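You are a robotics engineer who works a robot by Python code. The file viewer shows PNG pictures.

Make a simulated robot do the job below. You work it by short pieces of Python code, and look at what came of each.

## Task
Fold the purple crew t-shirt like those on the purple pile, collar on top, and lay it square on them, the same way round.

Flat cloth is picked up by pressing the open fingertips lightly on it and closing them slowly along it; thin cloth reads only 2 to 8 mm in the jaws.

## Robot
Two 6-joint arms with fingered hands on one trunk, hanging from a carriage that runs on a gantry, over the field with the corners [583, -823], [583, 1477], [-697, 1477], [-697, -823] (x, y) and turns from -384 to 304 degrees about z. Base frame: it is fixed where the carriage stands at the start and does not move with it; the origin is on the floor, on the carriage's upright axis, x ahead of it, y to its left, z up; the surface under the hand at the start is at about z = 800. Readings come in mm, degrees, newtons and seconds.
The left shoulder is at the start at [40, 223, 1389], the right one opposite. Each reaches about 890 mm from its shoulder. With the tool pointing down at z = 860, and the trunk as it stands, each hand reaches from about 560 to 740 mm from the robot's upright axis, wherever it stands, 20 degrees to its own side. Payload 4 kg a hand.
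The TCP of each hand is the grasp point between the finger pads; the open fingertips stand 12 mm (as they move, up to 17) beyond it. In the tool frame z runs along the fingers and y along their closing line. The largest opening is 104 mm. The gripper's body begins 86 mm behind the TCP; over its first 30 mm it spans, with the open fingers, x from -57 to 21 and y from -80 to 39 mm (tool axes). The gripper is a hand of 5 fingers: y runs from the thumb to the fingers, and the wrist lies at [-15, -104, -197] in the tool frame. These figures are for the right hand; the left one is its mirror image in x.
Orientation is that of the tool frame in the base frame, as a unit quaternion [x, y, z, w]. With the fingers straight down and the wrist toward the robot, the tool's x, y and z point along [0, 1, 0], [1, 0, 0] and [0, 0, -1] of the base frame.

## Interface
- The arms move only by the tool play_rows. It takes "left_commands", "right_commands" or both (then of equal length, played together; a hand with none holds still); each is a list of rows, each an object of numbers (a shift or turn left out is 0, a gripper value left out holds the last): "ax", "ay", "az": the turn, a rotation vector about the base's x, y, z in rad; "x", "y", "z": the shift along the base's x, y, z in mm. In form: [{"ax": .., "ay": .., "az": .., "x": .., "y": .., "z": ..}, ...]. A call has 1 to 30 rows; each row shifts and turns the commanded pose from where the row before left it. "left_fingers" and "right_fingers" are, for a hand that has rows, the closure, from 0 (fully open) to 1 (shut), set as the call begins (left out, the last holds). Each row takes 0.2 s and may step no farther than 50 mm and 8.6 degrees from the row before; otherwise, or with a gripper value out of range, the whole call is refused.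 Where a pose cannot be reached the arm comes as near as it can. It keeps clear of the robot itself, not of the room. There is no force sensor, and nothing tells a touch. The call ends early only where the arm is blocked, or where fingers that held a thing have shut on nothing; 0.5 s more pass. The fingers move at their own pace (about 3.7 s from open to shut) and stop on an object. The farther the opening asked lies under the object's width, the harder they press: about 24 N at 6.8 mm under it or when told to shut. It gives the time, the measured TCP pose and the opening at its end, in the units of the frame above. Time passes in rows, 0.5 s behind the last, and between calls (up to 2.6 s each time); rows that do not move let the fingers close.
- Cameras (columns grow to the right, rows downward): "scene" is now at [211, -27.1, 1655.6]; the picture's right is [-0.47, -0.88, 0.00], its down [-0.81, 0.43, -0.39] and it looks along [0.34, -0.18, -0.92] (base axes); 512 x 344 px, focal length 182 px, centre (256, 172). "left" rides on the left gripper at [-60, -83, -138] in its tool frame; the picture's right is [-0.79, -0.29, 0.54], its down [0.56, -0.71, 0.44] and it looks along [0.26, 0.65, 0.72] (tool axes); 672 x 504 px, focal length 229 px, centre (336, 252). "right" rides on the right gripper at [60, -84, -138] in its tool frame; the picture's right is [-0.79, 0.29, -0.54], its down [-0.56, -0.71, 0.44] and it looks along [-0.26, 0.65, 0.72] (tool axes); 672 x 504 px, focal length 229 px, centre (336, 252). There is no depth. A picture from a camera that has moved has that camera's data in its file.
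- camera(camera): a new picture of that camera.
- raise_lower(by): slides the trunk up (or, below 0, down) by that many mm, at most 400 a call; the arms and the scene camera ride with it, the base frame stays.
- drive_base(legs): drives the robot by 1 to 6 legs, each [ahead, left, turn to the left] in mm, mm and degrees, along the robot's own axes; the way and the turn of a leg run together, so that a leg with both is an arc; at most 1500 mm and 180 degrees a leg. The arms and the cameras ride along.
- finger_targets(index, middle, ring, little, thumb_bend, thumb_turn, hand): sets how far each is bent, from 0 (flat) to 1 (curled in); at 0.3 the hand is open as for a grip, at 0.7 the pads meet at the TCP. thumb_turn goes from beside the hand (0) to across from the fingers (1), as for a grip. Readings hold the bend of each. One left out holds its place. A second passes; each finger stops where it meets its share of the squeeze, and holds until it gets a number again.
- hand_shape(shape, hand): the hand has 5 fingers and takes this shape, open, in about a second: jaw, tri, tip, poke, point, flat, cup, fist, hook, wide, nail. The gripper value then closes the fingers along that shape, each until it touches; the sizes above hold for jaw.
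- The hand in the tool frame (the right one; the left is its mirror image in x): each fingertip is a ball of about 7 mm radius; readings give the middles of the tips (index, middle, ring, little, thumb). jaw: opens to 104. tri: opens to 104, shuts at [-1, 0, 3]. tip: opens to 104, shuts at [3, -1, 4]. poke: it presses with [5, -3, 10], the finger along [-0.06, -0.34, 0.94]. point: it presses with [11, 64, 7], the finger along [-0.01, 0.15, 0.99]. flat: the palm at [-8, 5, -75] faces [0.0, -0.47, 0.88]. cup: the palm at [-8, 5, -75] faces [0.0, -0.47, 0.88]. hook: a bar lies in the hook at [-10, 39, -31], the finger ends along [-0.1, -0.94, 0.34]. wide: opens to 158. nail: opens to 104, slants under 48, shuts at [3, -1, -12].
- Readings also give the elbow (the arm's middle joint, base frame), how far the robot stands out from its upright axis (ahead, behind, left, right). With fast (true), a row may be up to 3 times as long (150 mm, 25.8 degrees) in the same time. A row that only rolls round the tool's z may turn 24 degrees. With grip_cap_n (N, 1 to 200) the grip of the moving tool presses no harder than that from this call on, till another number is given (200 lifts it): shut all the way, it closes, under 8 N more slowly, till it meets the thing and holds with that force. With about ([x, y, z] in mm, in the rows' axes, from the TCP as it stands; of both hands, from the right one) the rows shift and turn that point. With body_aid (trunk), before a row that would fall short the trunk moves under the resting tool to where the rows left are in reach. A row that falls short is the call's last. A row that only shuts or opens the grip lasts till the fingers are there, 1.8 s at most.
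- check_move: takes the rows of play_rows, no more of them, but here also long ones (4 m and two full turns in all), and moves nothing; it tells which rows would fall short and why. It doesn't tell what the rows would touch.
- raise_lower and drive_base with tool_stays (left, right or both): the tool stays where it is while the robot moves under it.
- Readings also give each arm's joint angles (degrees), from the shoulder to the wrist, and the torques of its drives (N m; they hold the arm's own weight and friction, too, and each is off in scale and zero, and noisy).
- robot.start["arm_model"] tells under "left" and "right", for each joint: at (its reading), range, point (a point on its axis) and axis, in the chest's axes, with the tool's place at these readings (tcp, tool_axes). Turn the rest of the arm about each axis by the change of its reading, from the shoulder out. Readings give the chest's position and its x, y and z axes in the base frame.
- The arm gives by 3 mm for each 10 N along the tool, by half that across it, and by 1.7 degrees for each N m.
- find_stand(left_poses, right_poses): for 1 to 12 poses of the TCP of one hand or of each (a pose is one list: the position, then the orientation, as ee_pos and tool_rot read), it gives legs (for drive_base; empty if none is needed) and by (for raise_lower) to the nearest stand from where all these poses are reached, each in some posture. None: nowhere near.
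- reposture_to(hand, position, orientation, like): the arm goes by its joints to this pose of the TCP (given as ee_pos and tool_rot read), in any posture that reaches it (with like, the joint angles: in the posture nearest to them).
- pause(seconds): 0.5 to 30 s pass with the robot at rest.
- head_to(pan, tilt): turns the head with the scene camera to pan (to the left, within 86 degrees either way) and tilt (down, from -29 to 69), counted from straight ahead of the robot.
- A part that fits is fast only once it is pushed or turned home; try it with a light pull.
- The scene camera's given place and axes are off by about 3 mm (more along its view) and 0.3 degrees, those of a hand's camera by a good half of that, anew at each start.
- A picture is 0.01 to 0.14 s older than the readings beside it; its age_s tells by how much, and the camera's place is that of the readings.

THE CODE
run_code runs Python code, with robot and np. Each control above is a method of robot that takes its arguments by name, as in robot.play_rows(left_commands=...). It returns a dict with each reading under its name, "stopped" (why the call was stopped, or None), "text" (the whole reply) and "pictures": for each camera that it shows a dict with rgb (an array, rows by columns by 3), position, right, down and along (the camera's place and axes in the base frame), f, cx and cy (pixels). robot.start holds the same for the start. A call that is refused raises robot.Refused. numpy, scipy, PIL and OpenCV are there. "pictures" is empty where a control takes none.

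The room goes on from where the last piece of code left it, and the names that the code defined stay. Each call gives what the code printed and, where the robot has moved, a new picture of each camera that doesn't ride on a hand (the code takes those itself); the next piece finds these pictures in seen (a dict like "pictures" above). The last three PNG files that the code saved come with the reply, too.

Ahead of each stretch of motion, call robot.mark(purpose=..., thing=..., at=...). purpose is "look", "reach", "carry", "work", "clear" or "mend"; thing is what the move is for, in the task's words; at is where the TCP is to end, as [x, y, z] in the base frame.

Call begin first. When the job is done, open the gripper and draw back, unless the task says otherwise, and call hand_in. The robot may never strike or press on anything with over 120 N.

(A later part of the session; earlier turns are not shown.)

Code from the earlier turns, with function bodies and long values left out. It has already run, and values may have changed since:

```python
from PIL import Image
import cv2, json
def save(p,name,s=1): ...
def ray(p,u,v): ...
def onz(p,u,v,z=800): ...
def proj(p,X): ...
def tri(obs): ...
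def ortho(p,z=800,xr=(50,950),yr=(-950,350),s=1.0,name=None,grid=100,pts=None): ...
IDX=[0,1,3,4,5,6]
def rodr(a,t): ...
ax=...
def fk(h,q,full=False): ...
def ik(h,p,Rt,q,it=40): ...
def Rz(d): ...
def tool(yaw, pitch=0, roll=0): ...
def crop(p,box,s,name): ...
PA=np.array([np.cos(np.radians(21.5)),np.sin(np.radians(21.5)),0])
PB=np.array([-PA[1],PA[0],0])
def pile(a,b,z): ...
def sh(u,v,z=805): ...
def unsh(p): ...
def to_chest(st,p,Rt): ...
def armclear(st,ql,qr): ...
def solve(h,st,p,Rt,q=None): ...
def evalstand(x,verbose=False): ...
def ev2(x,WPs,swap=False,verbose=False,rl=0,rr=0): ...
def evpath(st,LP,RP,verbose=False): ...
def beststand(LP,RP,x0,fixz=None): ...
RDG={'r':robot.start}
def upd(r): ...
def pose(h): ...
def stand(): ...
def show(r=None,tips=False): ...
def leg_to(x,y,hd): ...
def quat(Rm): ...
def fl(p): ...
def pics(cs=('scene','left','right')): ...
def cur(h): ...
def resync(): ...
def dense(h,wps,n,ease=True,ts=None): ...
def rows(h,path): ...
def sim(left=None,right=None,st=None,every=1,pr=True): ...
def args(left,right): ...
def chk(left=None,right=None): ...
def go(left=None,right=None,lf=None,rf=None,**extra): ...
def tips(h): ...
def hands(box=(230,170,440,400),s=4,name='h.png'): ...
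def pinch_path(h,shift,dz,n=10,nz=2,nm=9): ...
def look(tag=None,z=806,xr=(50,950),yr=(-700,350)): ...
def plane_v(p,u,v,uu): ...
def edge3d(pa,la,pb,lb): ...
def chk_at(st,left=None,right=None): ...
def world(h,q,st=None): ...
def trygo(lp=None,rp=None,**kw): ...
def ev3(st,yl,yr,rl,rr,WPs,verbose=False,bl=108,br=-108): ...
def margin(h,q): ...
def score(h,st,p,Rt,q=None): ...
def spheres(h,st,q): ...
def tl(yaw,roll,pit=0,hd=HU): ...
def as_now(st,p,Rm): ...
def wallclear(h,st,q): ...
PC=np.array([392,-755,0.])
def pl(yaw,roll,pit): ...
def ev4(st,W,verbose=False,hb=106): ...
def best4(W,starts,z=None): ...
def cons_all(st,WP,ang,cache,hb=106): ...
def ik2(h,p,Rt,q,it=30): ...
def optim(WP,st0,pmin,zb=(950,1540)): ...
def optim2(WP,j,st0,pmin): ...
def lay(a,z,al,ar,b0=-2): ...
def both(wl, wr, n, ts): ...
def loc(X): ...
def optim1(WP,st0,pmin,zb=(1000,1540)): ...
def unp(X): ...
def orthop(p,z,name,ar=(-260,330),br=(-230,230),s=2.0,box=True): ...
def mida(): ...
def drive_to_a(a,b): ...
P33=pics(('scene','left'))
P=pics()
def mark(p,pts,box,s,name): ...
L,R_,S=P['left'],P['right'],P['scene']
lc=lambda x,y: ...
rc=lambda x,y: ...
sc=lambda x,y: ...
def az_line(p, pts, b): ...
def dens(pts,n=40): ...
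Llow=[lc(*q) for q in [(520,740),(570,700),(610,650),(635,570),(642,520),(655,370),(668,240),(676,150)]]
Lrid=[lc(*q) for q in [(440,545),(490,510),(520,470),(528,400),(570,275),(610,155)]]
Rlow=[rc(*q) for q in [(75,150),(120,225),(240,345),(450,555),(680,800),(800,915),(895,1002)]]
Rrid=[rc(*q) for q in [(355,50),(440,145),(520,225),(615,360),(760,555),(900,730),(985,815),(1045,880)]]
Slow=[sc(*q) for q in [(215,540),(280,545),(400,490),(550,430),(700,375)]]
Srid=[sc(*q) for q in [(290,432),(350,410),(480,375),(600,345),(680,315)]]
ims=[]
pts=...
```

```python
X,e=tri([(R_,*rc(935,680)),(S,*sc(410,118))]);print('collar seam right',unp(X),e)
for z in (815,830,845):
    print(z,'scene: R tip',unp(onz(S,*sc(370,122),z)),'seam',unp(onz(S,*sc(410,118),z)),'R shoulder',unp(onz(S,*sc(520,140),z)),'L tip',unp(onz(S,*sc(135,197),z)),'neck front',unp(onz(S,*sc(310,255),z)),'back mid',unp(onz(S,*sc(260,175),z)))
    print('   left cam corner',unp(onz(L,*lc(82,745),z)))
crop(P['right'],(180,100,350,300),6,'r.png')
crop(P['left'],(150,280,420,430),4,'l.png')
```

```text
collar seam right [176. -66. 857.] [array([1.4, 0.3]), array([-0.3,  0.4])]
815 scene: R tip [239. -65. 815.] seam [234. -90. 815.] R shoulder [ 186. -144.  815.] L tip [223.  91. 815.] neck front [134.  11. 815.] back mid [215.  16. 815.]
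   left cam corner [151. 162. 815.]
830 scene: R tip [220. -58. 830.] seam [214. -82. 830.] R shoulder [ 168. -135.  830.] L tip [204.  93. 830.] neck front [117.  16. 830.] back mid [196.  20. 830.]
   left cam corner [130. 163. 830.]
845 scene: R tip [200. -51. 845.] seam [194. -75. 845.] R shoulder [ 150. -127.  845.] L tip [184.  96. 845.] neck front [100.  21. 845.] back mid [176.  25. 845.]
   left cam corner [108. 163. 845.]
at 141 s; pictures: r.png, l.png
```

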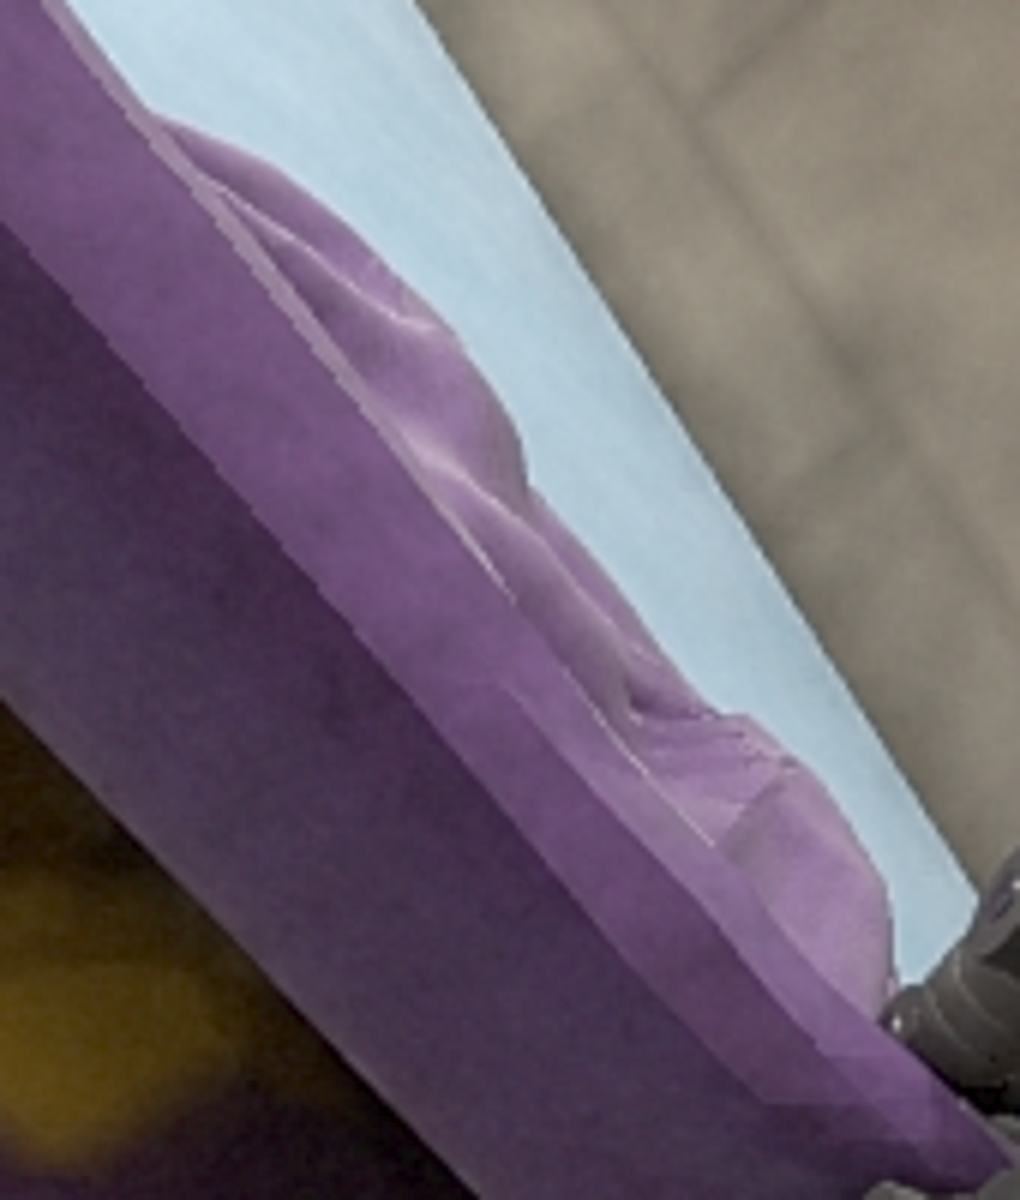

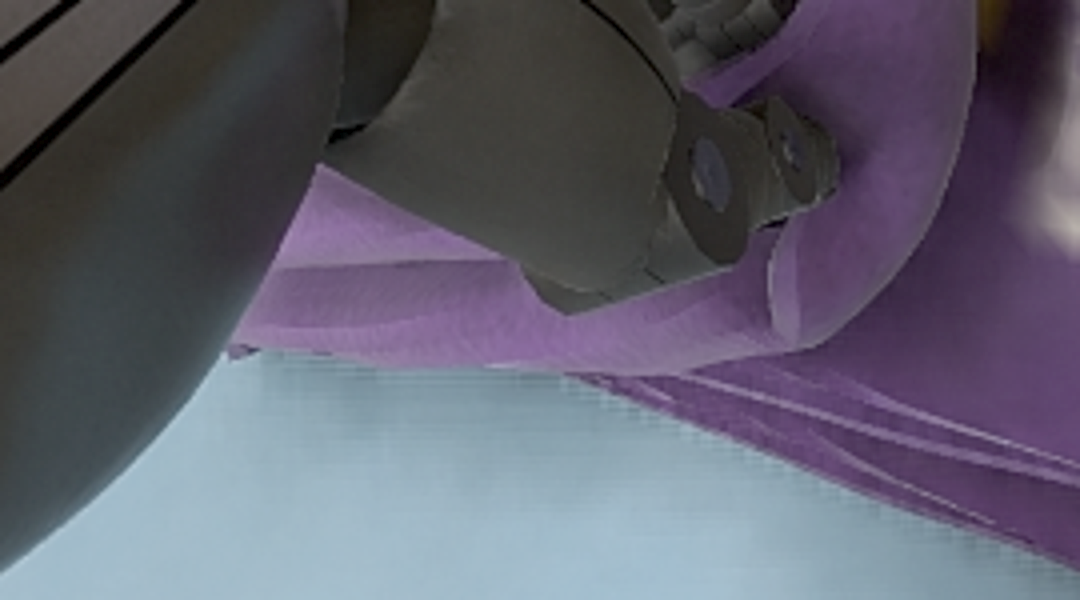

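```python
st0=stand();print(st0)
for back,dz in ((0,0),(0,-40),(60,0),(60,-50),(120,0),(120,-60)):
    st=(st0[0]-back,st0[1],st0[2],st0[3]+dz)
    for pit in (18,30,42,54):
        s='back %d dz %d pit %d'%(back,dz,pit)
        for h,a,b,angs in (('left',-142,97,[(-54,-29),(-40,-25)]),('right',-155,-107,[(16,-6)])):
            for ang in angs:
                q0=np.array(RDG['r'][h+'_joint angles'])[IDX]
                m,q=score(h,st,pile(a,b,862),pl(*ang,pit),q0)
                s+=' | %s %5.1f w%3.0f %s'%(h[0],m,wallclear(h,st,q),q.round(0))
        print(s)
```

```text
[-368.7, -743.6, np.float64(-6.805229272258129), 1079.9]
back 0 dz 0 pit 18 | l   8.6 w328 [  35.  -13.  108.   18. -102.   -9.] | l -11.8 w315 [ 31. -21. 112.   0. -95.  -7.] | r   8.1 w 21 [ 41. -15.  93.  13. -85. -38.]
back 0 dz 0 pit 30 | l  -5.7 w323 [ 31. -18. 112.   9. -96. -21.] | l -26.7 w288 [ 25. -27. 116.  -6. -84. -19.] | r   5.0 w 10 [ 34. -14. 100.  19. -74. -41.]
back 0 dz 0 pit 42 | l -20.1 w304 [ 26. -24. 116.   3. -87. -34.] | l -40.6 w264 [ 19. -32. 118.  -8. -72. -32.] | r   4.1 w  3 [ 27. -12. 104.  28. -62. -47.]
back 0 dz 0 pit 54 | l -33.9 w280 [ 20. -29. 119.  -1. -77. -47.] | l -49.8 w248 [ 13. -36. 121.  -5. -60. -46.] | r   5.9 w -2 [ 22. -10. 105.  41. -49. -56.]
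back 0 dz -40 pit 18 | l   8.2 w328 [  40.  -13.  108.   18. -107.   -7.] | l  -8.4 w311 [  36.  -22.  112.   -0. -100.   -6.] | r  11.0 w 21 [ 45. -15.  94.  12. -89. -36.]
back 0 dz -40 pit 30 | l  -2.3 w323 [  36.  -19.  113.    9. -101.  -19.] | l -24.8 w282 [ 30. -28. 116.  -7. -90. -18.] | r   7.4 w 10 [ 38. -14. 101.  18. -79. -39.]
back 0 dz -40 pit 42 | l -18.0 w297 [ 31. -24. 117.   1. -93. -32.] | l -40.2 w256 [ 24. -33. 120. -11. -78. -31.] | r   5.1 w  3 [ 31. -13. 106.  26. -66. -43.]
back 0 dz -40 pit 54 | l -33.0 w271 [ 25. -30. 121.  -3. -83. -46.] | l -52.8 w237 [ 18. -38. 122.  -9. -65. -45.] | r   5.6 w -2 [ 25. -11. 107.  37. -53. -51.]
back 60 dz 0 pit 18 | l  20.6 w328 [ 43.  -9.  93.  22. -94. -10.] | l   5.5 w334 [ 38. -15.  99.   6. -88.  -4.] | r  17.3 w 21 [ 50. -13.  76.  15. -76. -38.]
back 60 dz 0 pit 30 | l  10.6 w323 [ 38. -13.  99.  14. -89. -19.] | l  -7.4 w323 [ 32. -20. 103.  -1. -79. -14.] | r  16.0 w 10 [ 42. -12.  84.  21. -66. -42.]
back 60 dz 0 pit 42 | l  -1.9 w318 [ 33. -17. 104.   8. -81. -30.] | l -19.2 w304 [ 27. -24. 107.  -4. -68. -24.] | r  14.0 w  3 [ 36. -10.  88.  30. -55. -49.]
back 60 dz 0 pit 54 | l -13.6 w313 [ 28. -21. 107.   4. -72. -41.] | l -28.7 w291 [ 21. -27. 109.  -4. -55. -36.] | r  14.3 w -2 [ 31.  -8.  90.  44. -43. -59.]
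back 60 dz -50 pit 18 | l  15.3 w328 [  48.   -9.   94.   22. -100.   -7.] | l   9.5 w334 [ 43. -16. 100.   5. -94.  -2.] | r  18.2 w 21 [ 54. -13.  77.  15. -81. -36.]
back 60 dz -50 pit 30 | l  14.6 w323 [ 43. -13. 100.  14. -95. -17.] | l  -3.8 w317 [ 38. -20. 104.  -2. -85. -12.] | r  17.8 w 10 [ 47. -12.  85.  20. -71. -39.]
back 60 dz -50 pit 42 | l   1.8 w318 [ 39. -18. 105.   6. -87. -27.] | l -17.1 w296 [ 32. -25. 108.  -6. -75. -23.] | r  15.8 w  3 [ 40. -11.  91.  27. -60. -44.]
back 60 dz -50 pit 54 | l -11.1 w310 [ 33. -22. 109.   2. -78. -39.] | l -28.4 w280 [ 27. -28. 111.  -6. -63. -35.] | r  14.8 w -2 [ 35.  -9.  93.  39. -48. -53.]
back 120 dz 0 pit 18 | l  29.1 w328 [ 51.  -6.  75.  25. -86. -13.] | l  19.9 w334 [ 46. -11.  83.  10. -80.  -3.] | r  21.6 w 21 [ 62. -11.  51.  19. -63. -40.]
back 120 dz 0 pit 30 | l  24.0 w323 [ 46.  -9.  83.  18. -81. -20.] | l   9.2 w329 [ 40. -14.  89.   4. -72. -11.] | r  23.6 w 10 [ 53. -10.  63.  25. -57. -45.]
back 120 dz 0 pit 42 | l  13.8 w318 [ 41. -12.  89.  12. -74. -28.] | l  -1.4 w323 [ 35. -18.  93.  -0. -62. -20.] | r  24.5 w  3 [ 46.  -9.  70.  35. -47. -53.]
back 120 dz 0 pit 54 | l   3.5 w313 [ 36. -15.  94.   8. -65. -38.] | l -10.2 w318 [ 30. -20.  96.  -1. -50. -30.] | r  25.7 w -2 [ 42.  -7.  72.  52. -38. -67.]
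back 120 dz -60 pit 18 | l  23.5 w328 [ 57.  -6.  76.  25. -91.  -9.] | l  21.3 w334 [ 52. -11.  84.   9. -87.  -1.] | r  22.4 w 21 [ 67. -11.  53.  18. -69. -37.]
back 120 dz -60 pit 30 | l  25.3 w323 [ 52.  -9.  84.  17. -87. -17.] | l  12.7 w329 [ 46. -15.  90.   3. -79.  -9.] | r  24.2 w 10 [ 57. -11.  66.  23. -62. -41.]
back 120 dz -60 pit 42 | l  17.0 w318 [ 47. -13.  91.  11. -81. -26.] | l   2.1 w323 [ 41. -18.  95.  -2. -69. -18.] | r  24.3 w  3 [ 50. -10.  73.  31. -53. -47.]
back 120 dz -60 pit 54 | l   7.1 w313 [ 42. -16.  96.   6. -72. -35.] | l  -7.8 w314 [ 35. -21.  98.  -4. -58. -28.] | r  25.8 w -2 [ 45.  -8.  76.  43. -42. -57.]
at 141 s; pictures: none, as the robot has not moved
```

```python
for ang in [(16,-6,18),(16,-6,24),(10,-6,26),(10,-12,26),(10,0,26),(5,-6,30),(5,-12,30),(16,-14,26)]:
    m,q=score('right',st0,pile(-157,-109,862),pl(*ang),np.array(RDG['r']['right_joint angles'])[IDX]);print(ang,round(m,1),round(wallclear('right',st0,q)),q.round(0))
for ang in [(-54,-29,18),(-54,-29,22),(-54,-35,22),(-54,-35,26),(-50,-38,22),(-58,-29,26),(-50,-42,26),(-45,-45,26)]:
    m,q=score('left',st0,pile(-140,95,862),pl(*ang),np.array(RDG['r']['left_joint angles'])[IDX]);Rm=pl(*ang);print(ang,round(m,1),q.round(0),'z',np.round([Rm[:,2]@PA,Rm[:,2]@PB,Rm[2,2]],2),'y',np.round([Rm[:,1]@PA,Rm[:,1]@PB,Rm[2,1]],2))
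```

```text
(16, -6, 18) 8.8 18 [ 41. -15.  93.  13. -85. -38.]
(16, -6, 24) 7.1 13 [ 37. -14.  97.  16. -80. -39.]
(10, -6, 26) 2.0 21 [ 35. -16.  99.  12. -76. -35.]
(10, -12, 26) -6.8 26 [ 33. -20. 100.   5. -73. -39.]
(10, 0, 26) 10.5 3 [ 37. -12.  97.  19. -79. -31.]
(5, -6, 30) -2.9 26 [ 32. -17. 101.  10. -71. -32.]
(5, -12, 30) -11.8 26 [ 31. -21. 101.   3. -67. -35.]
(16, -14, 26) -5.0 26 [ 33. -19. 100.   8. -73. -45.]
(-54, -29, 18) 8.9 [  35.  -13.  107.   18. -102.   -9.] z [-0.1  -0.28 -0.95] y [ 0.56 -0.81  0.18]
(-54, -29, 22) 4.3 [  34.  -15.  109.   15. -100.  -13.] z [-0.04 -0.28 -0.96] y [ 0.54 -0.81  0.22]
(-54, -35, 22) 13.2 [  34.  -10.  108.   24. -100.   -8.] z [-0.12 -0.34 -0.93] y [ 0.54 -0.81  0.22]
(-54, -35, 26) 8.8 [ 33. -12. 110.  21. -98. -11.] z [-0.06 -0.34 -0.94] y [ 0.53 -0.81  0.26]
(-50, -38, 22) 13.9 [ 33.  -9. 109.  26. -97.  -3.] z [-0.14 -0.4  -0.91] y [ 0.6  -0.77  0.24]
(-58, -29, 26) 3.1 [  34.  -15.  109.   15. -100.  -19.] z [ 0.01 -0.26 -0.97] y [ 0.48 -0.85  0.23]
(-50, -42, 26) 15.7 [ 32.  -8. 110.  29. -95.  -4.] z [-0.13 -0.43 -0.89] y [ 0.58 -0.77  0.28]
(-45, -45, 26) 15.4 [ 29.  -7. 112.  30. -91.   1.] z [-0.14 -0.5  -0.85] y [ 0.64 -0.71  0.31]
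at 141 s; pictures: none, as the robot has not moved
```

```python
AL=(-54,-32,22);AR=(14,-5,22)
wl=[(pile(-112,97,891),pl(-54,-30,21)),(pile(-134,96,872),pl(*AL))]
wr=[(pile(-124,-107,891),pl(15,-7,24)),(pile(-150,-107,872),pl(*AR))]
lp,rp=both(wl,wr,7,[0,1,2])
sim(lp,rp,every=2)
robot.mark(purpose='carry',thing='purple crew t-shirt',at=[float(x) for x in (lp[-1][0]+rp[-1][0])/2])
if trygo(lp,rp):
    show()
    P=pics();L,R_,S=P['left'],P['right'],P['scene']
    save(P['left'],'l.png',1.5);save(P['right'],'r.png',1.5)
    orthop(P['scene'],845,'o.png',s=2.0)
```

```text
0  l m 14.0 dq  1 w 346 [  45.   -7.   99.   23. -101.   -7.] r m  8.6 dq  1 w  26 [ 48. -17.  83.  12. -73. -37.] arms 133
2  l m 14.0 dq  2 w 340 [  42.   -9.  103.   22. -101.   -8.] r m  8.2 dq  3 w  26 [ 44. -17.  89.  12. -77. -38.] arms 134
4  l m 14.2 dq  2 w 334 [  38.  -11.  106.   21. -101.   -9.] r m  7.5 dq  2 w  25 [ 41. -16.  93.  13. -80. -37.] arms 131
6  l m 12.1 dq  1 w 330 [  36.  -11.  108.   21. -101.   -9.] r m  7.7 dq  1 w  19 [ 40. -15.  95.  14. -82. -36.] arms 129
margin 7.5
left err [-0.1 -0.3  0.1] [0.1 0.1 0.2] gap 0.0
right err [-1.1 -0.3  1.1] [-0.2 -0.4 -0.3] gap 0.0
t 143.5 stopped None stand [-368.5 -743.5   -6.8 1079.9]
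  left [ 232.  -715.1  872.1] uv [ 723. -531.] gap 0.0 q [  35.9  -11.6  107.7   20.1 -100.6   -9.3] tq [24.87 -1.62  7.95 -0.2   0.34  0.06]
  right [ 290.6 -909.8  873.1] uv [ 913. -605.] gap 0.0 q [ 39.6 -15.4  95.2  13.2 -81.7 -36.2] tq [16.38 -1.37  8.27 -0.8   0.86 -0.2 ]
at 144 s; pictures: scene, l.png, r.png, o.png
```

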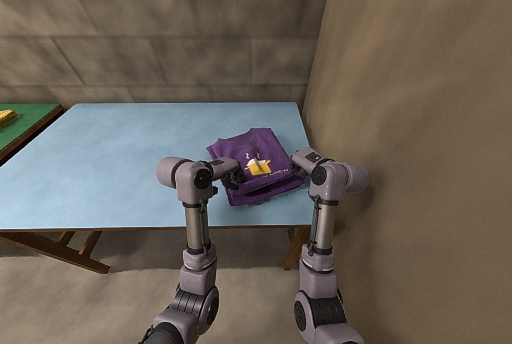

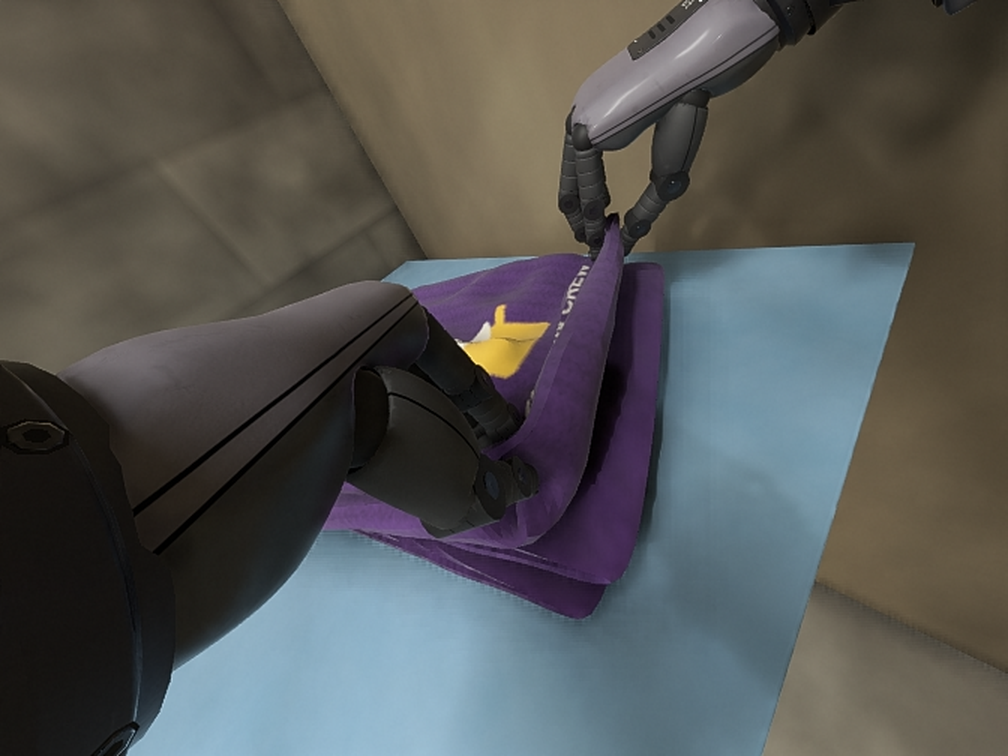

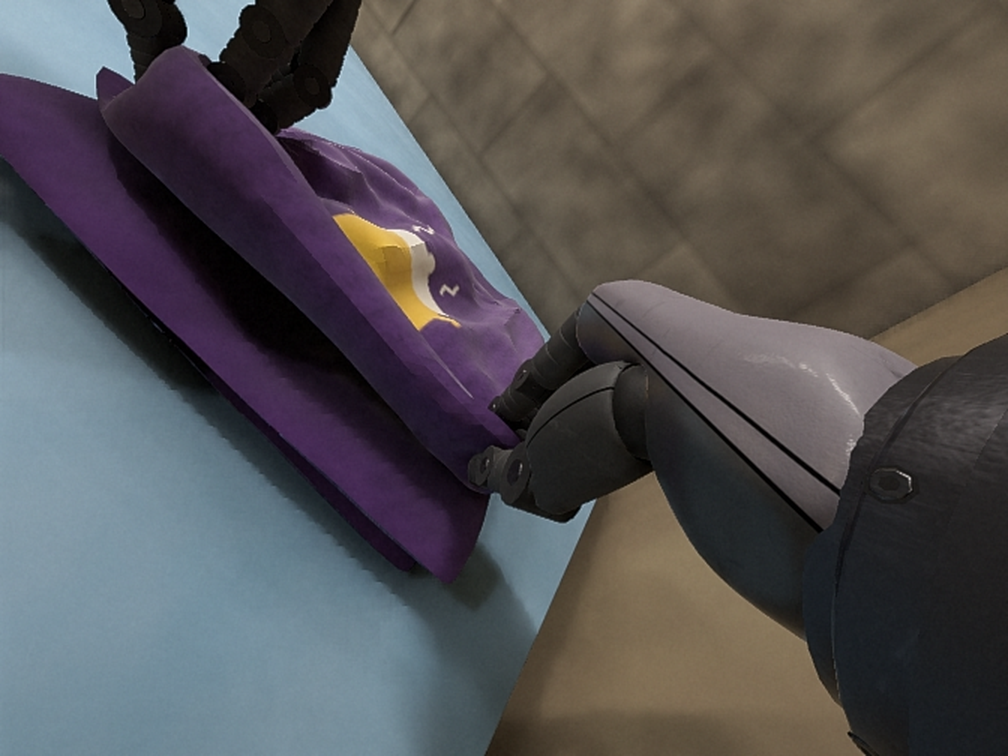

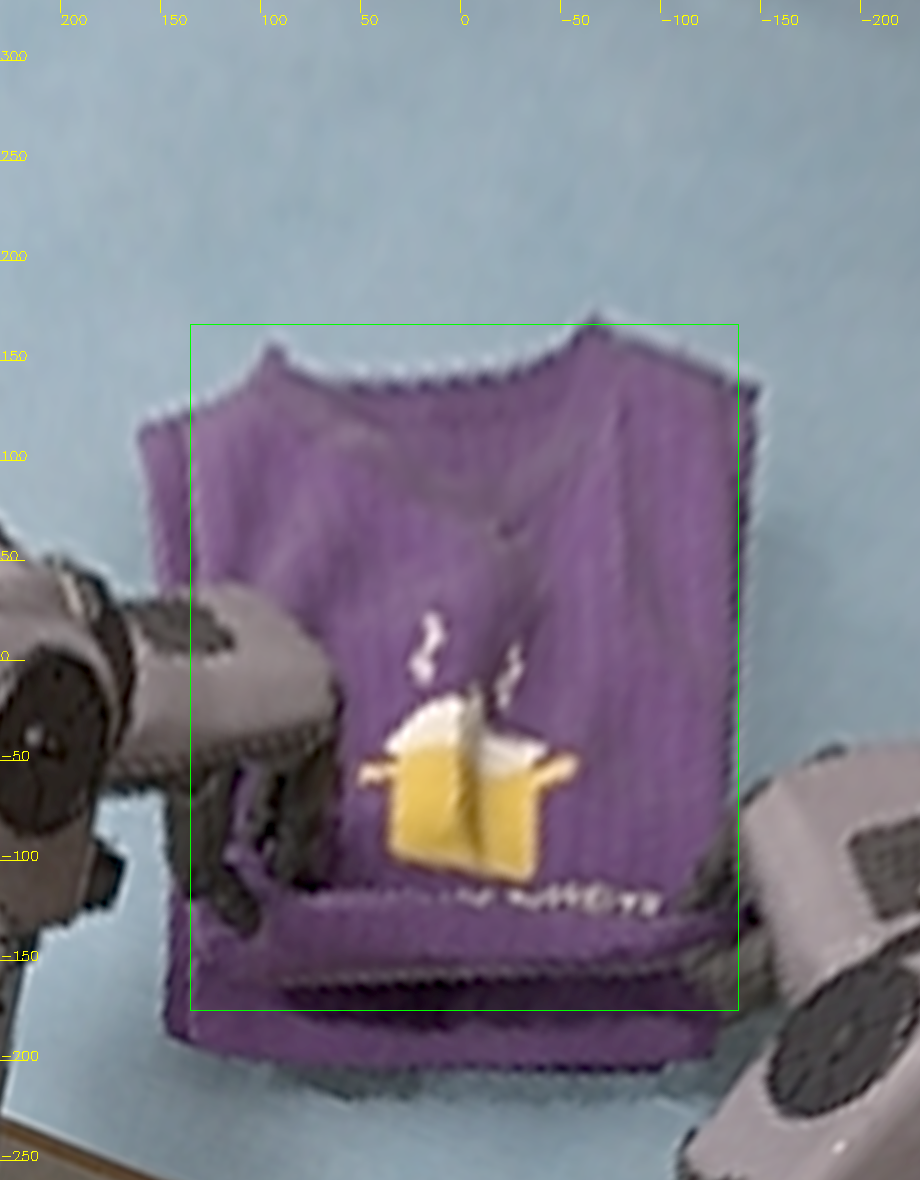

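```python
crop(S,(200,110,320,215),9,'c.png')
crop(R_,(160,60,400,300),5,'r.png')
crop(L,(200,140,480,430),4,'l.png')
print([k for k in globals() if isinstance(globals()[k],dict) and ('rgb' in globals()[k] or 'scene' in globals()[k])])
```

```text
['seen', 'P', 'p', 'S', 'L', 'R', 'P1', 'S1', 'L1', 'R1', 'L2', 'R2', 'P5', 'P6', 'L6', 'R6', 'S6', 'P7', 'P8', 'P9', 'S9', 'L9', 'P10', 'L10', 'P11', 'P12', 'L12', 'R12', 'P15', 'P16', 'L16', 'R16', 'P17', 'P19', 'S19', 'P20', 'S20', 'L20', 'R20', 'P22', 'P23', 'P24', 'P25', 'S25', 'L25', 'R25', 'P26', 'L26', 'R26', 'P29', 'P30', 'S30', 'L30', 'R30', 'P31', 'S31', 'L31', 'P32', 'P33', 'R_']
at 144 s; pictures: c.png, r.png, l.png
```

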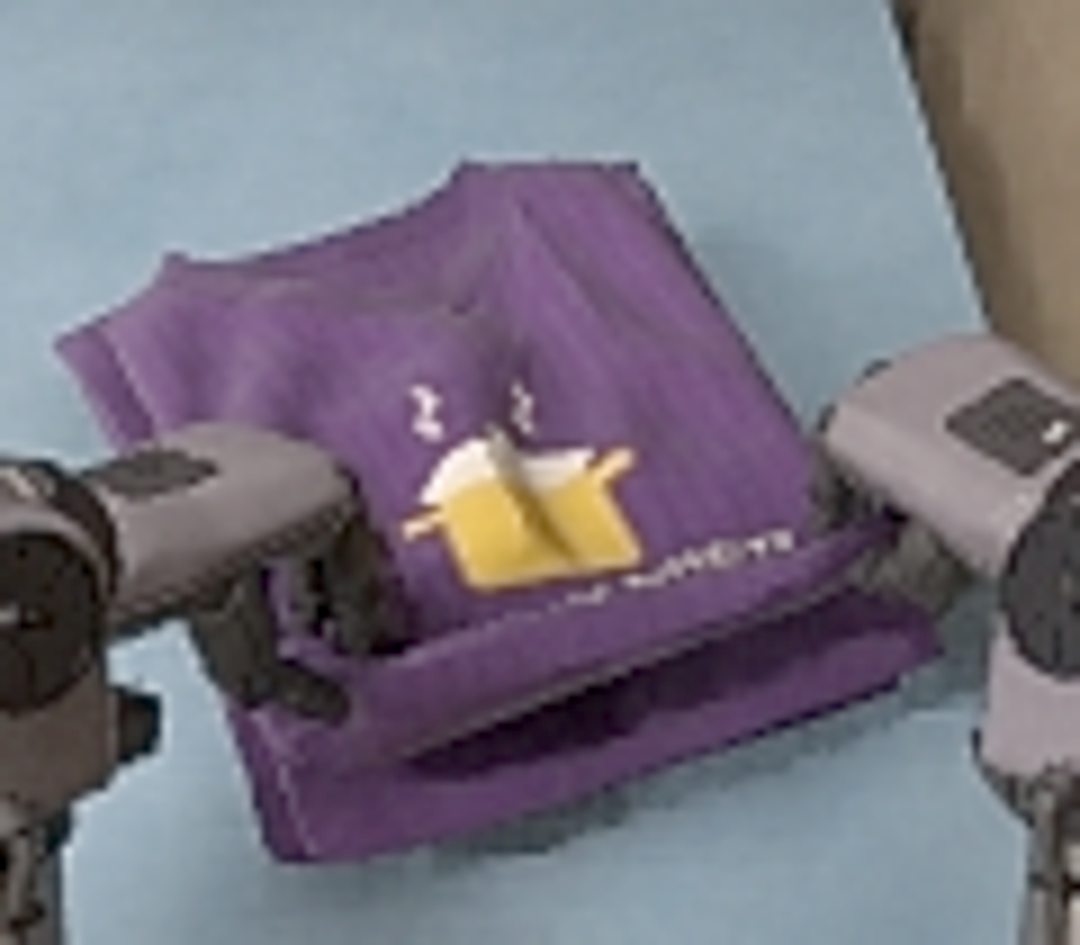

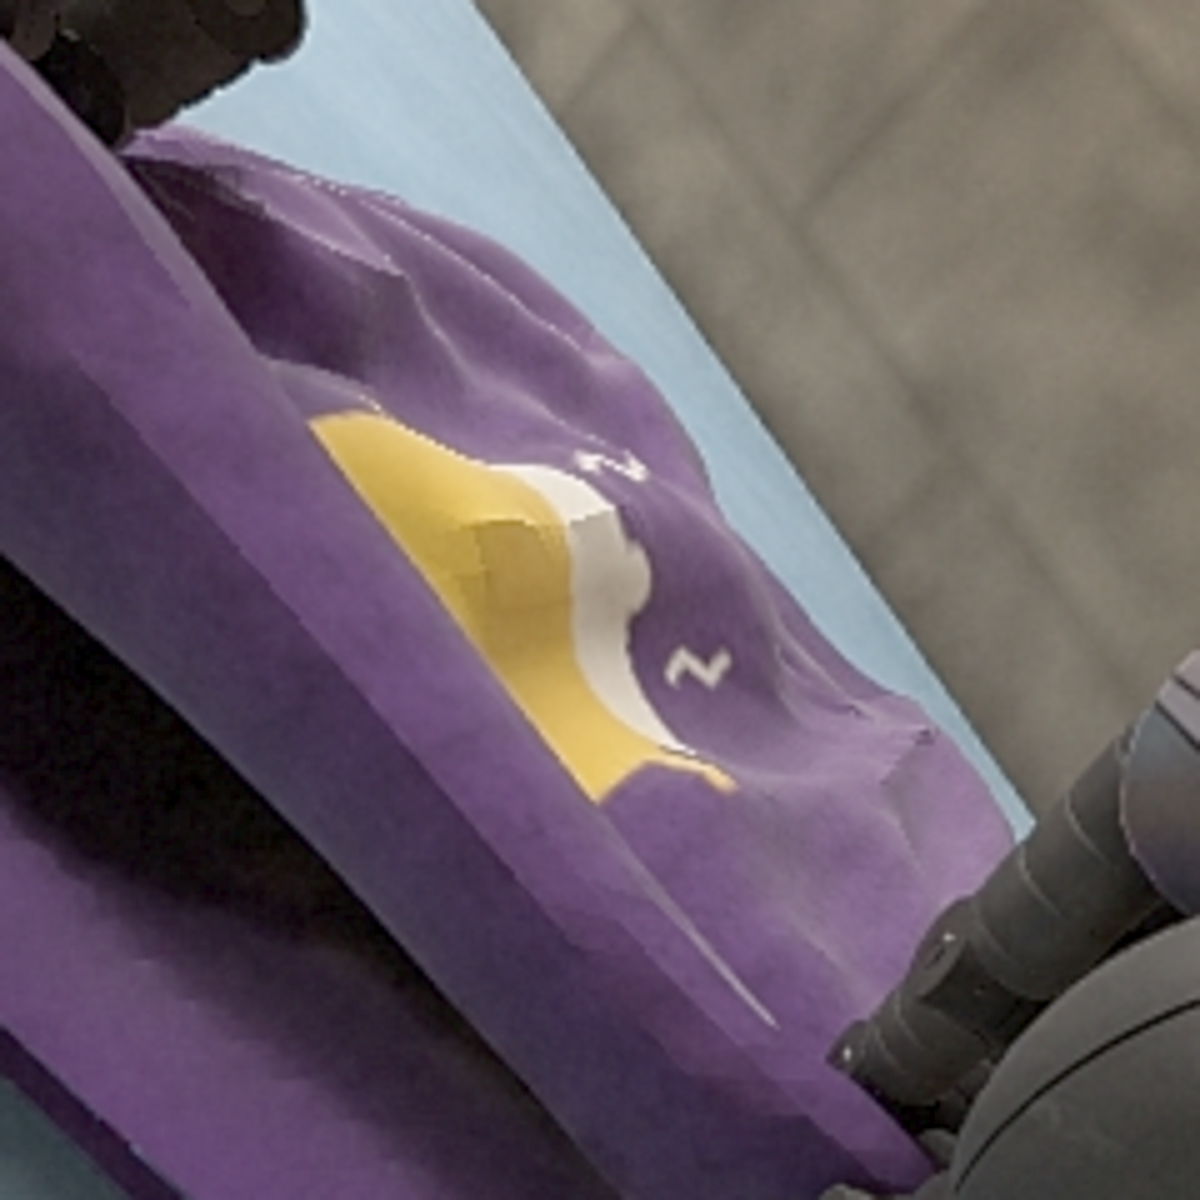

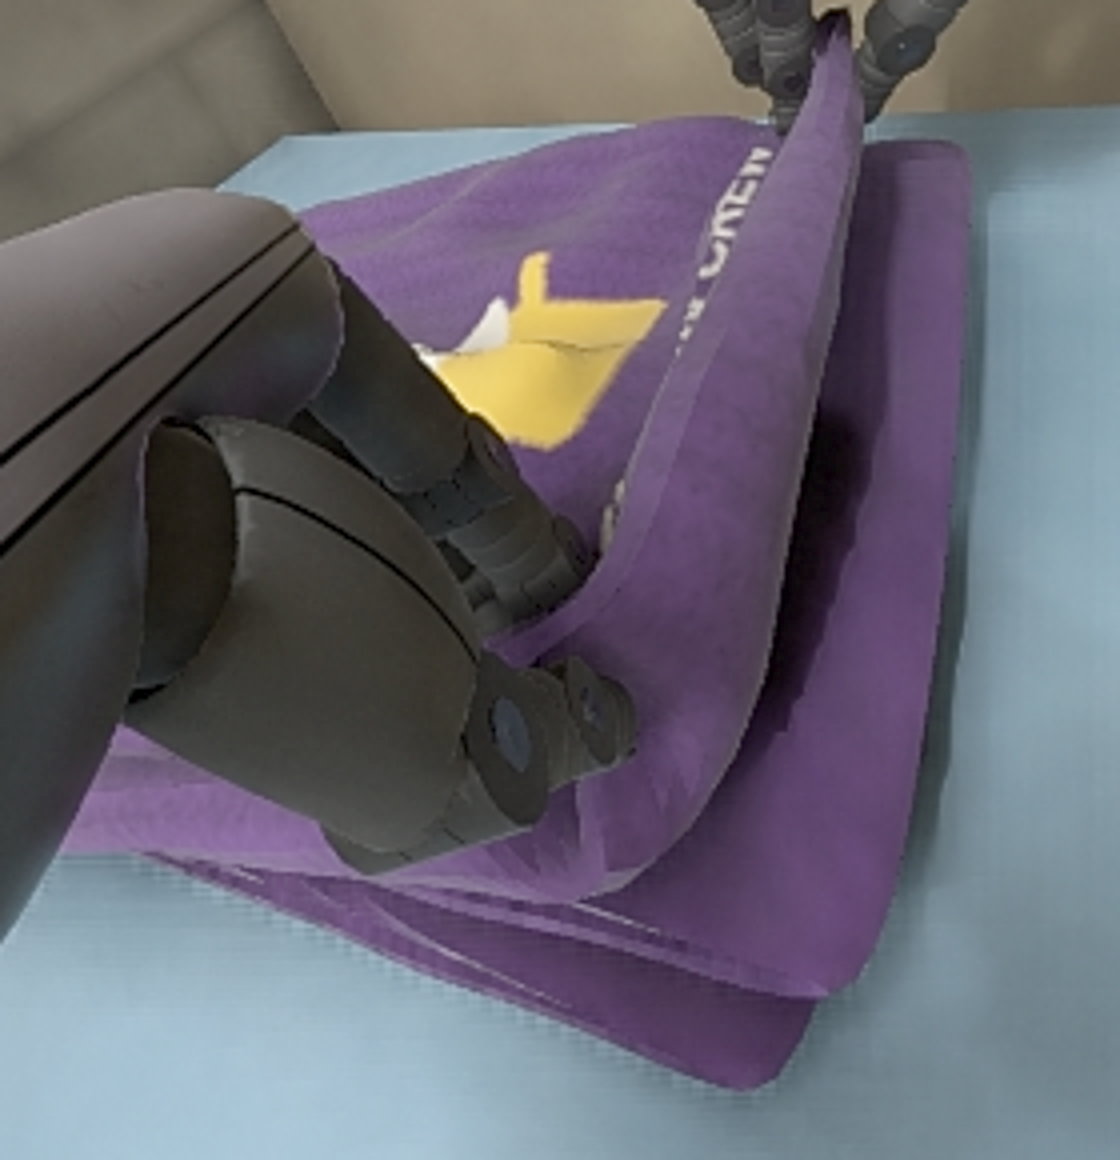

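```python
sc=lambda x,y:(200+x/9,110+y/9);rc=lambda x,y:(160+x/5,60+y/5);lc=lambda x,y:(200+x/4,140+y/4)
F={'R handle':[(S,*sc(632,457)),(R_,*rc(730,785)),(L,*lc(537,255))],
'pot RB':[(S,*sc(643,557)),(L,*lc(667,302))],
'pot LB':[(S,*sc(478,588)),(L,*lc(545,448))],
'R steam':[(S,*sc(523,407)),(R_,*rc(700,667))],
'L steam':[(S,*sc(425,412)),(R_,*rc(613,463))],
'seam R':[(S,*sc(505,165)),(R_,*rc(930,737))],
'pile L corner':[(S,*sc(300,855)),(L,*lc(835,993))],
'pile R corner':[(S,*sc(942,652)),(L,*lc(965,148)),(R_,450/1.5,582/1.5)],
'fold R corner':[(S,*sc(895,520)),(L,*lc(835,12))],
'W end':[(S,*sc(793,542)),(L,*lc(762,152))],
'J left':[(S,*sc(275,762)),(L,*lc(590,898)),(R_,103/1.5,115/1.5)],
}
for k,o in F.items():
    X,e=tri(o);print(k,unp(X),e)
for z in (830,845,855):
    print(z,{k:tuple(unp(onz(S,*sc(*q),z))[:2]) for k,q in {'Rtip':(465,160),'Ltip':(172,255),'Rsh':(636,162),'Lsh':(55,345),'Lsh2':(100,325),'Rside':(800,440)}.items()})
# the pile's print, from the earlier view
a=orthop(P33['scene'],828,None);b=orthop(S,848,None)
Image.fromarray(np.hstack([a,b])).save('o.png')
```

```text
R handle [-71. -47. 868.] [array([-0.1, -0.4]), array([-0.5,  0. ]), array([0.9, 0.1])]
pot RB [-114.  -33.  853.] [array([-0., -0.]), array([0.1, 0. ])]
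pot LB [-107.   38.  864.] [array([-0.3, -0.8]), array([2.9, 0.9])]
R steam [-22. -19. 862.] [array([ 0.1, -0.2]), array([-0.7, -0.1])]
L steam [-24.  27. 878.] [array([ 0.1, -0.2]), array([-0.9, -0.2])]
seam R [143. -77. 858.] [array([-0.3,  0.3]), array([1. , 0.3])]
pile L corner [-183.  136.  839.] [array([ 0.4, -0.5]), array([1.2, 3.8])]
pile R corner [-187. -136.  828.] [array([-0.1, -0.3]), array([ 0.2, -0.1]), array([-1.1,  0.9])]
fold R corner [-160. -116.  890.] [array([-0.1, -0.4]), array([1.1, 0.4])]
W end [-136.  -88.  865.] [array([-0.1, -0.4]), array([1.2, 0.5])]
J left [-135.  130.  830.] [array([ 0.8, -0.4]), array([1.7, 6.2]), array([ 4. , -0.7])]
830 {'Rtip': (np.float64(191.0), np.float64(-75.0)), 'Ltip': (np.float64(175.0), np.float64(91.0)), 'Rsh': (np.float64(155.0), np.float64(-159.0)), 'Lsh': (np.float64(131.0), np.float64(160.0)), 'Lsh2': (np.float64(137.0), np.float64(137.0)), 'Rside': (np.float64(-61.0), np.float64(-139.0))}
845 {'Rtip': (np.float64(172.0), np.float64(-68.0)), 'Ltip': (np.float64(156.0), np.float64(93.0)), 'Rsh': (np.float64(137.0), np.float64(-150.0)), 'Lsh': (np.float64(114.0), np.float64(161.0)), 'Lsh2': (np.float64(119.0), np.float64(138.0)), 'Rside': (np.float64(-73.0), np.float64(-130.0))}
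855 {'Rtip': (np.float64(160.0), np.float64(-63.0)), 'Ltip': (np.float64(144.0), np.float64(95.0)), 'Rsh': (np.float64(125.0), np.float64(-143.0)), 'Lsh': (np.float64(102.0), np.float64(161.0)), 'Lsh2': (np.float64(108.0), np.float64(139.0)), 'Rside': (np.float64(-81.0), np.float64(-124.0))}
at 144 s; pictures: o.png
```

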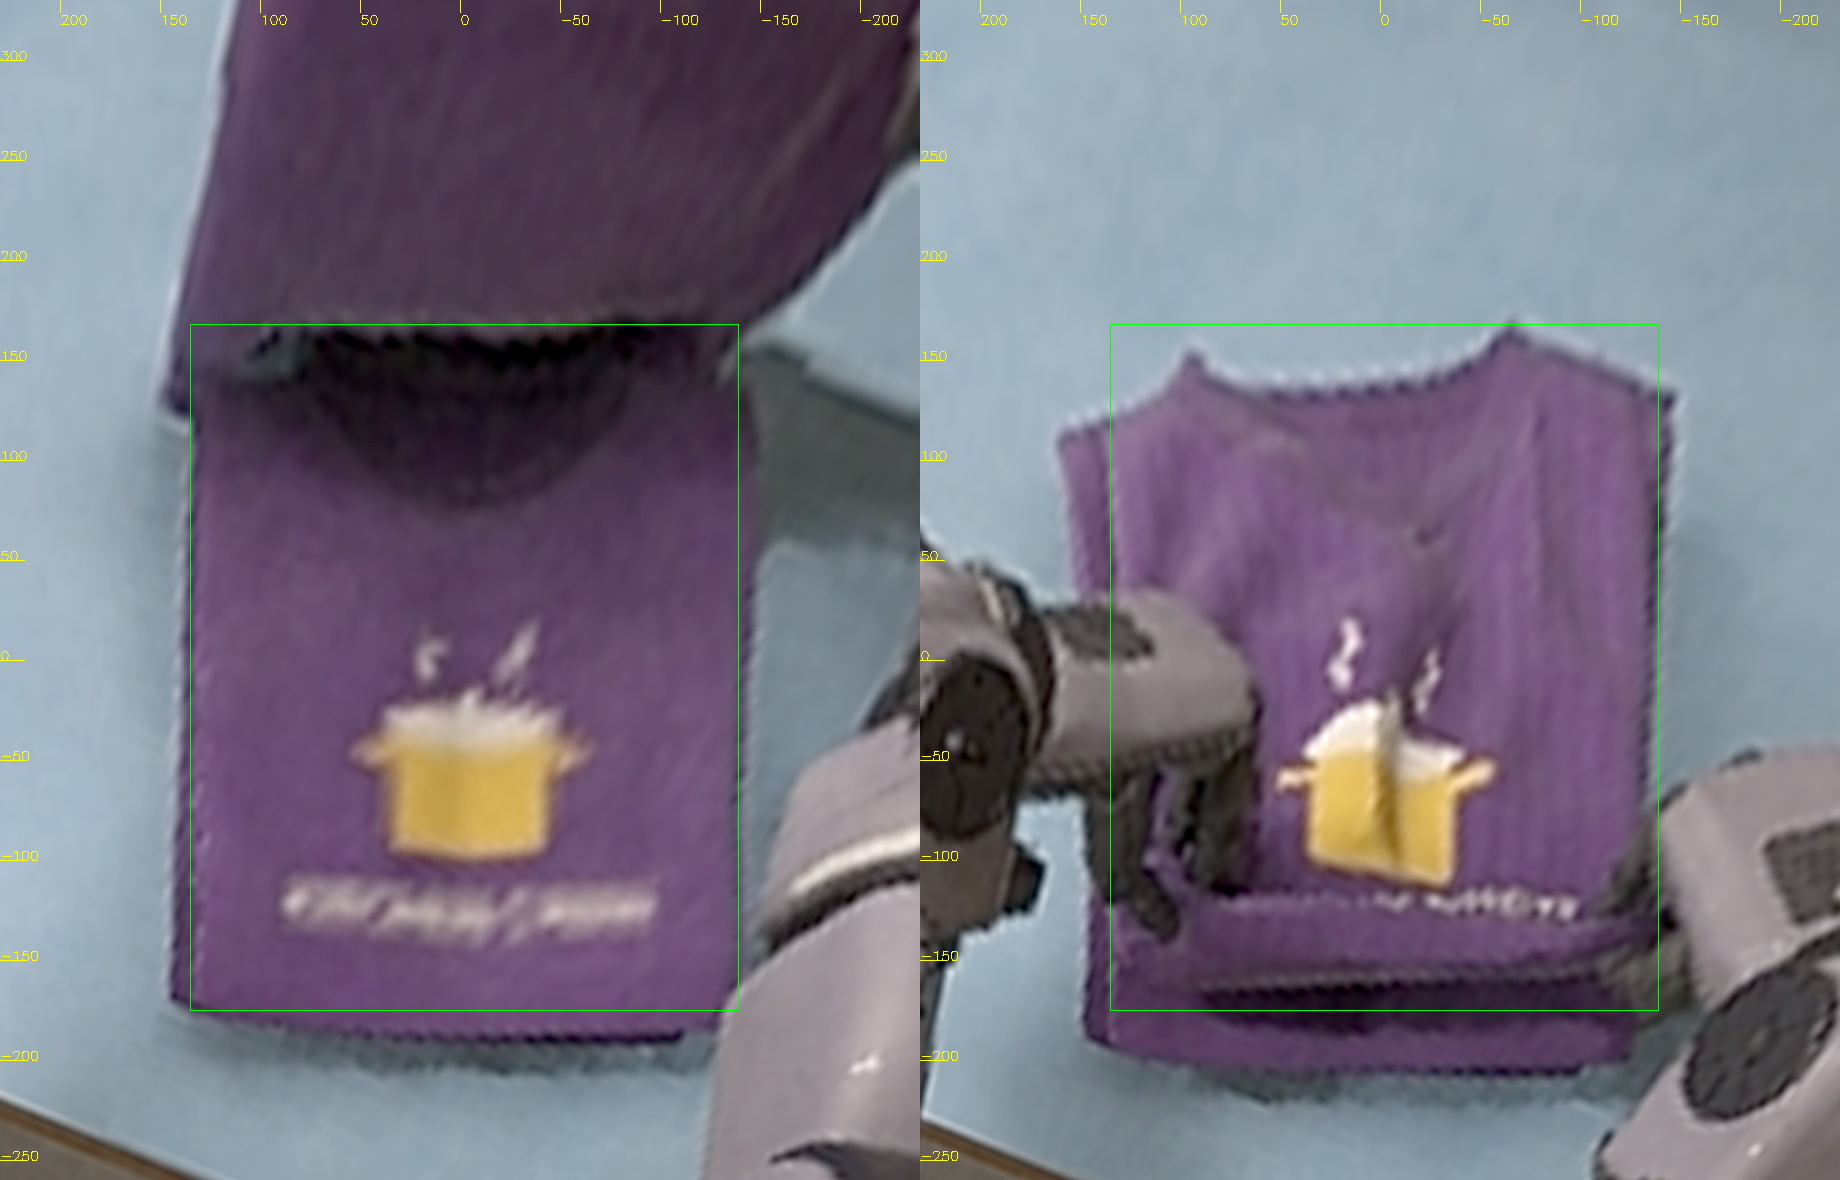

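```python
P40=P
wl=[(pile(-133,96,866),pl(*AL)),(pile(-140,99,865),pl(*AL)),(pile(-156,103,866),pl(-54,-33,20))]
wr=[(pile(-148,-107,866),pl(*AR)),(pile(-156,-106,865),pl(14,-5,21)),(pile(-171,-103,866),pl(15,-5,18))]
lp=dense('left',wl,10,ts=[0,2,5,10]);rp=dense('right',wr,10,ts=[0,2,5,10])
sim(lp,rp,every=3)
chk(lp,rp)
```

```text
0  l m 12.0 dq  1 w 331 [  36.  -11.  108.   21. -100.   -9.] r m  7.6 dq  1 w  20 [ 40. -15.  94.  14. -81. -36.] arms 130
3  l m 11.1 dq  1 w 331 [  35.  -11.  108.   20. -100.  -10.] r m  7.2 dq  1 w  20 [ 39. -15.  95.  14. -82. -36.] arms 129
6  l m  9.8 dq  1 w 331 [  34.  -12.  110.   21. -102.   -8.] r m  6.8 dq  1 w  18 [ 39. -15.  96.  13. -85. -36.] arms 128
9  l m  9.0 dq  0 w 330 [  33.  -12.  112.   22. -103.   -7.] r m  6.6 dq  1 w  18 [ 39. -15.  97.  13. -88. -36.] arms 126
every row is in reach
left fingertips at the last pose, as now bent (base frame): [[208.0, -724.0, 865.0], [217.0, -712.0, 860.0], [225.0, -698.0, 858.0], [234.0, -680.0, 866.0], [197.0, -710.0, 861.0]]
right fingertips at the last pose, as now bent (base frame): [[271.0, -906.0, 862.0], [280.0, -919.0, 864.0], [283.0, -935.0, 869.0], [288.0, -950.0, 885.0], [259.0, -921.0, 859.0]]
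at 144 s; pictures: scene
```

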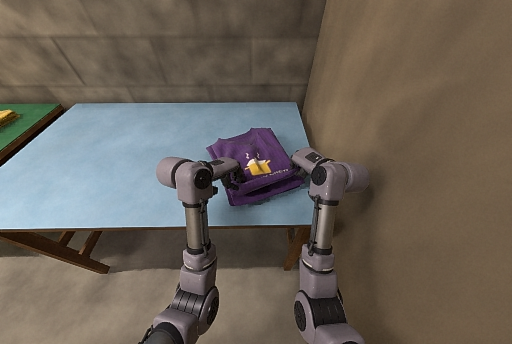

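```python
wl=[(pile(-132,96,868),pl(*AL)),(pile(-139,100,868),pl(*AL)),(pile(-156,108,870),pl(-54,-33,20))]
wr=[(pile(-147,-107,867),pl(*AR)),(pile(-154,-106,866),pl(14,-5,21)),(pile(-171,-103,867),pl(15,-5,18))]
lp=dense('left',wl,11,ts=[0,3,6,11]);rp=dense('right',wr,11,ts=[0,3,6,11])
robot.mark(purpose='clear',thing='purple crew t-shirt',at=[float(x) for x in (lp[-1][0]+rp[-1][0])/2])
if trygo(lp,rp,lf=0.52,rf=0.52):
    show()
    P=pics();L,R_,S=P['left'],P['right'],P['scene']
    save(P['left'],'l.png',1.5);save(P['right'],'r.png',1.5)
    orthop(P['scene'],848,'o.png',s=2.0)
    for h in ('left','right'): print(h,[unp(np.array(t)).round(0) for t in tips(h)])
```

```text
margin 6.7
left err [-0.5  0.4 -0.4] [0.2 0.  0.3] gap 49.3
right err [-2.4 -0.8 -0.2] [ 0.1  0.1 -0.3] gap 50.5
t 146.6 stopped None stand [-368.8 -743.6   -6.8 1079.9]
  left [ 206.8 -711.3  869.6] uv [ 705. -549.] gap 49.3 q [  33.5  -11.2  112.5   22.3 -104.2   -6.5] tq [ 2.474e+01 -2.560e+00  7.560e+00 -2.000e-02  1.000e+00  6.000e-02]
  right [ 268.2 -914.3  866.8] uv [ 903. -625.] gap 50.5 q [ 39.  -15.4  97.8  12.3 -88.  -36. ] tq [ 1.637e+01 -2.140e+00  7.470e+00 -7.000e-02  8.400e-01 -1.000e-02]
left [array([-145.,   77.,  874.]), array([-130.,   87.,  870.]), array([-115.,   97.,  868.]), array([-95., 111., 873.]), array([-175.,  134.,  860.])]
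right [array([-144.,  -88.,  871.]), array([-141., -104.,  875.]), array([-139., -122.,  880.]), array([-136., -142.,  896.]), array([-203., -112.,  855.])]
at 148 s; pictures: scene, l.png, r.png, o.png
```

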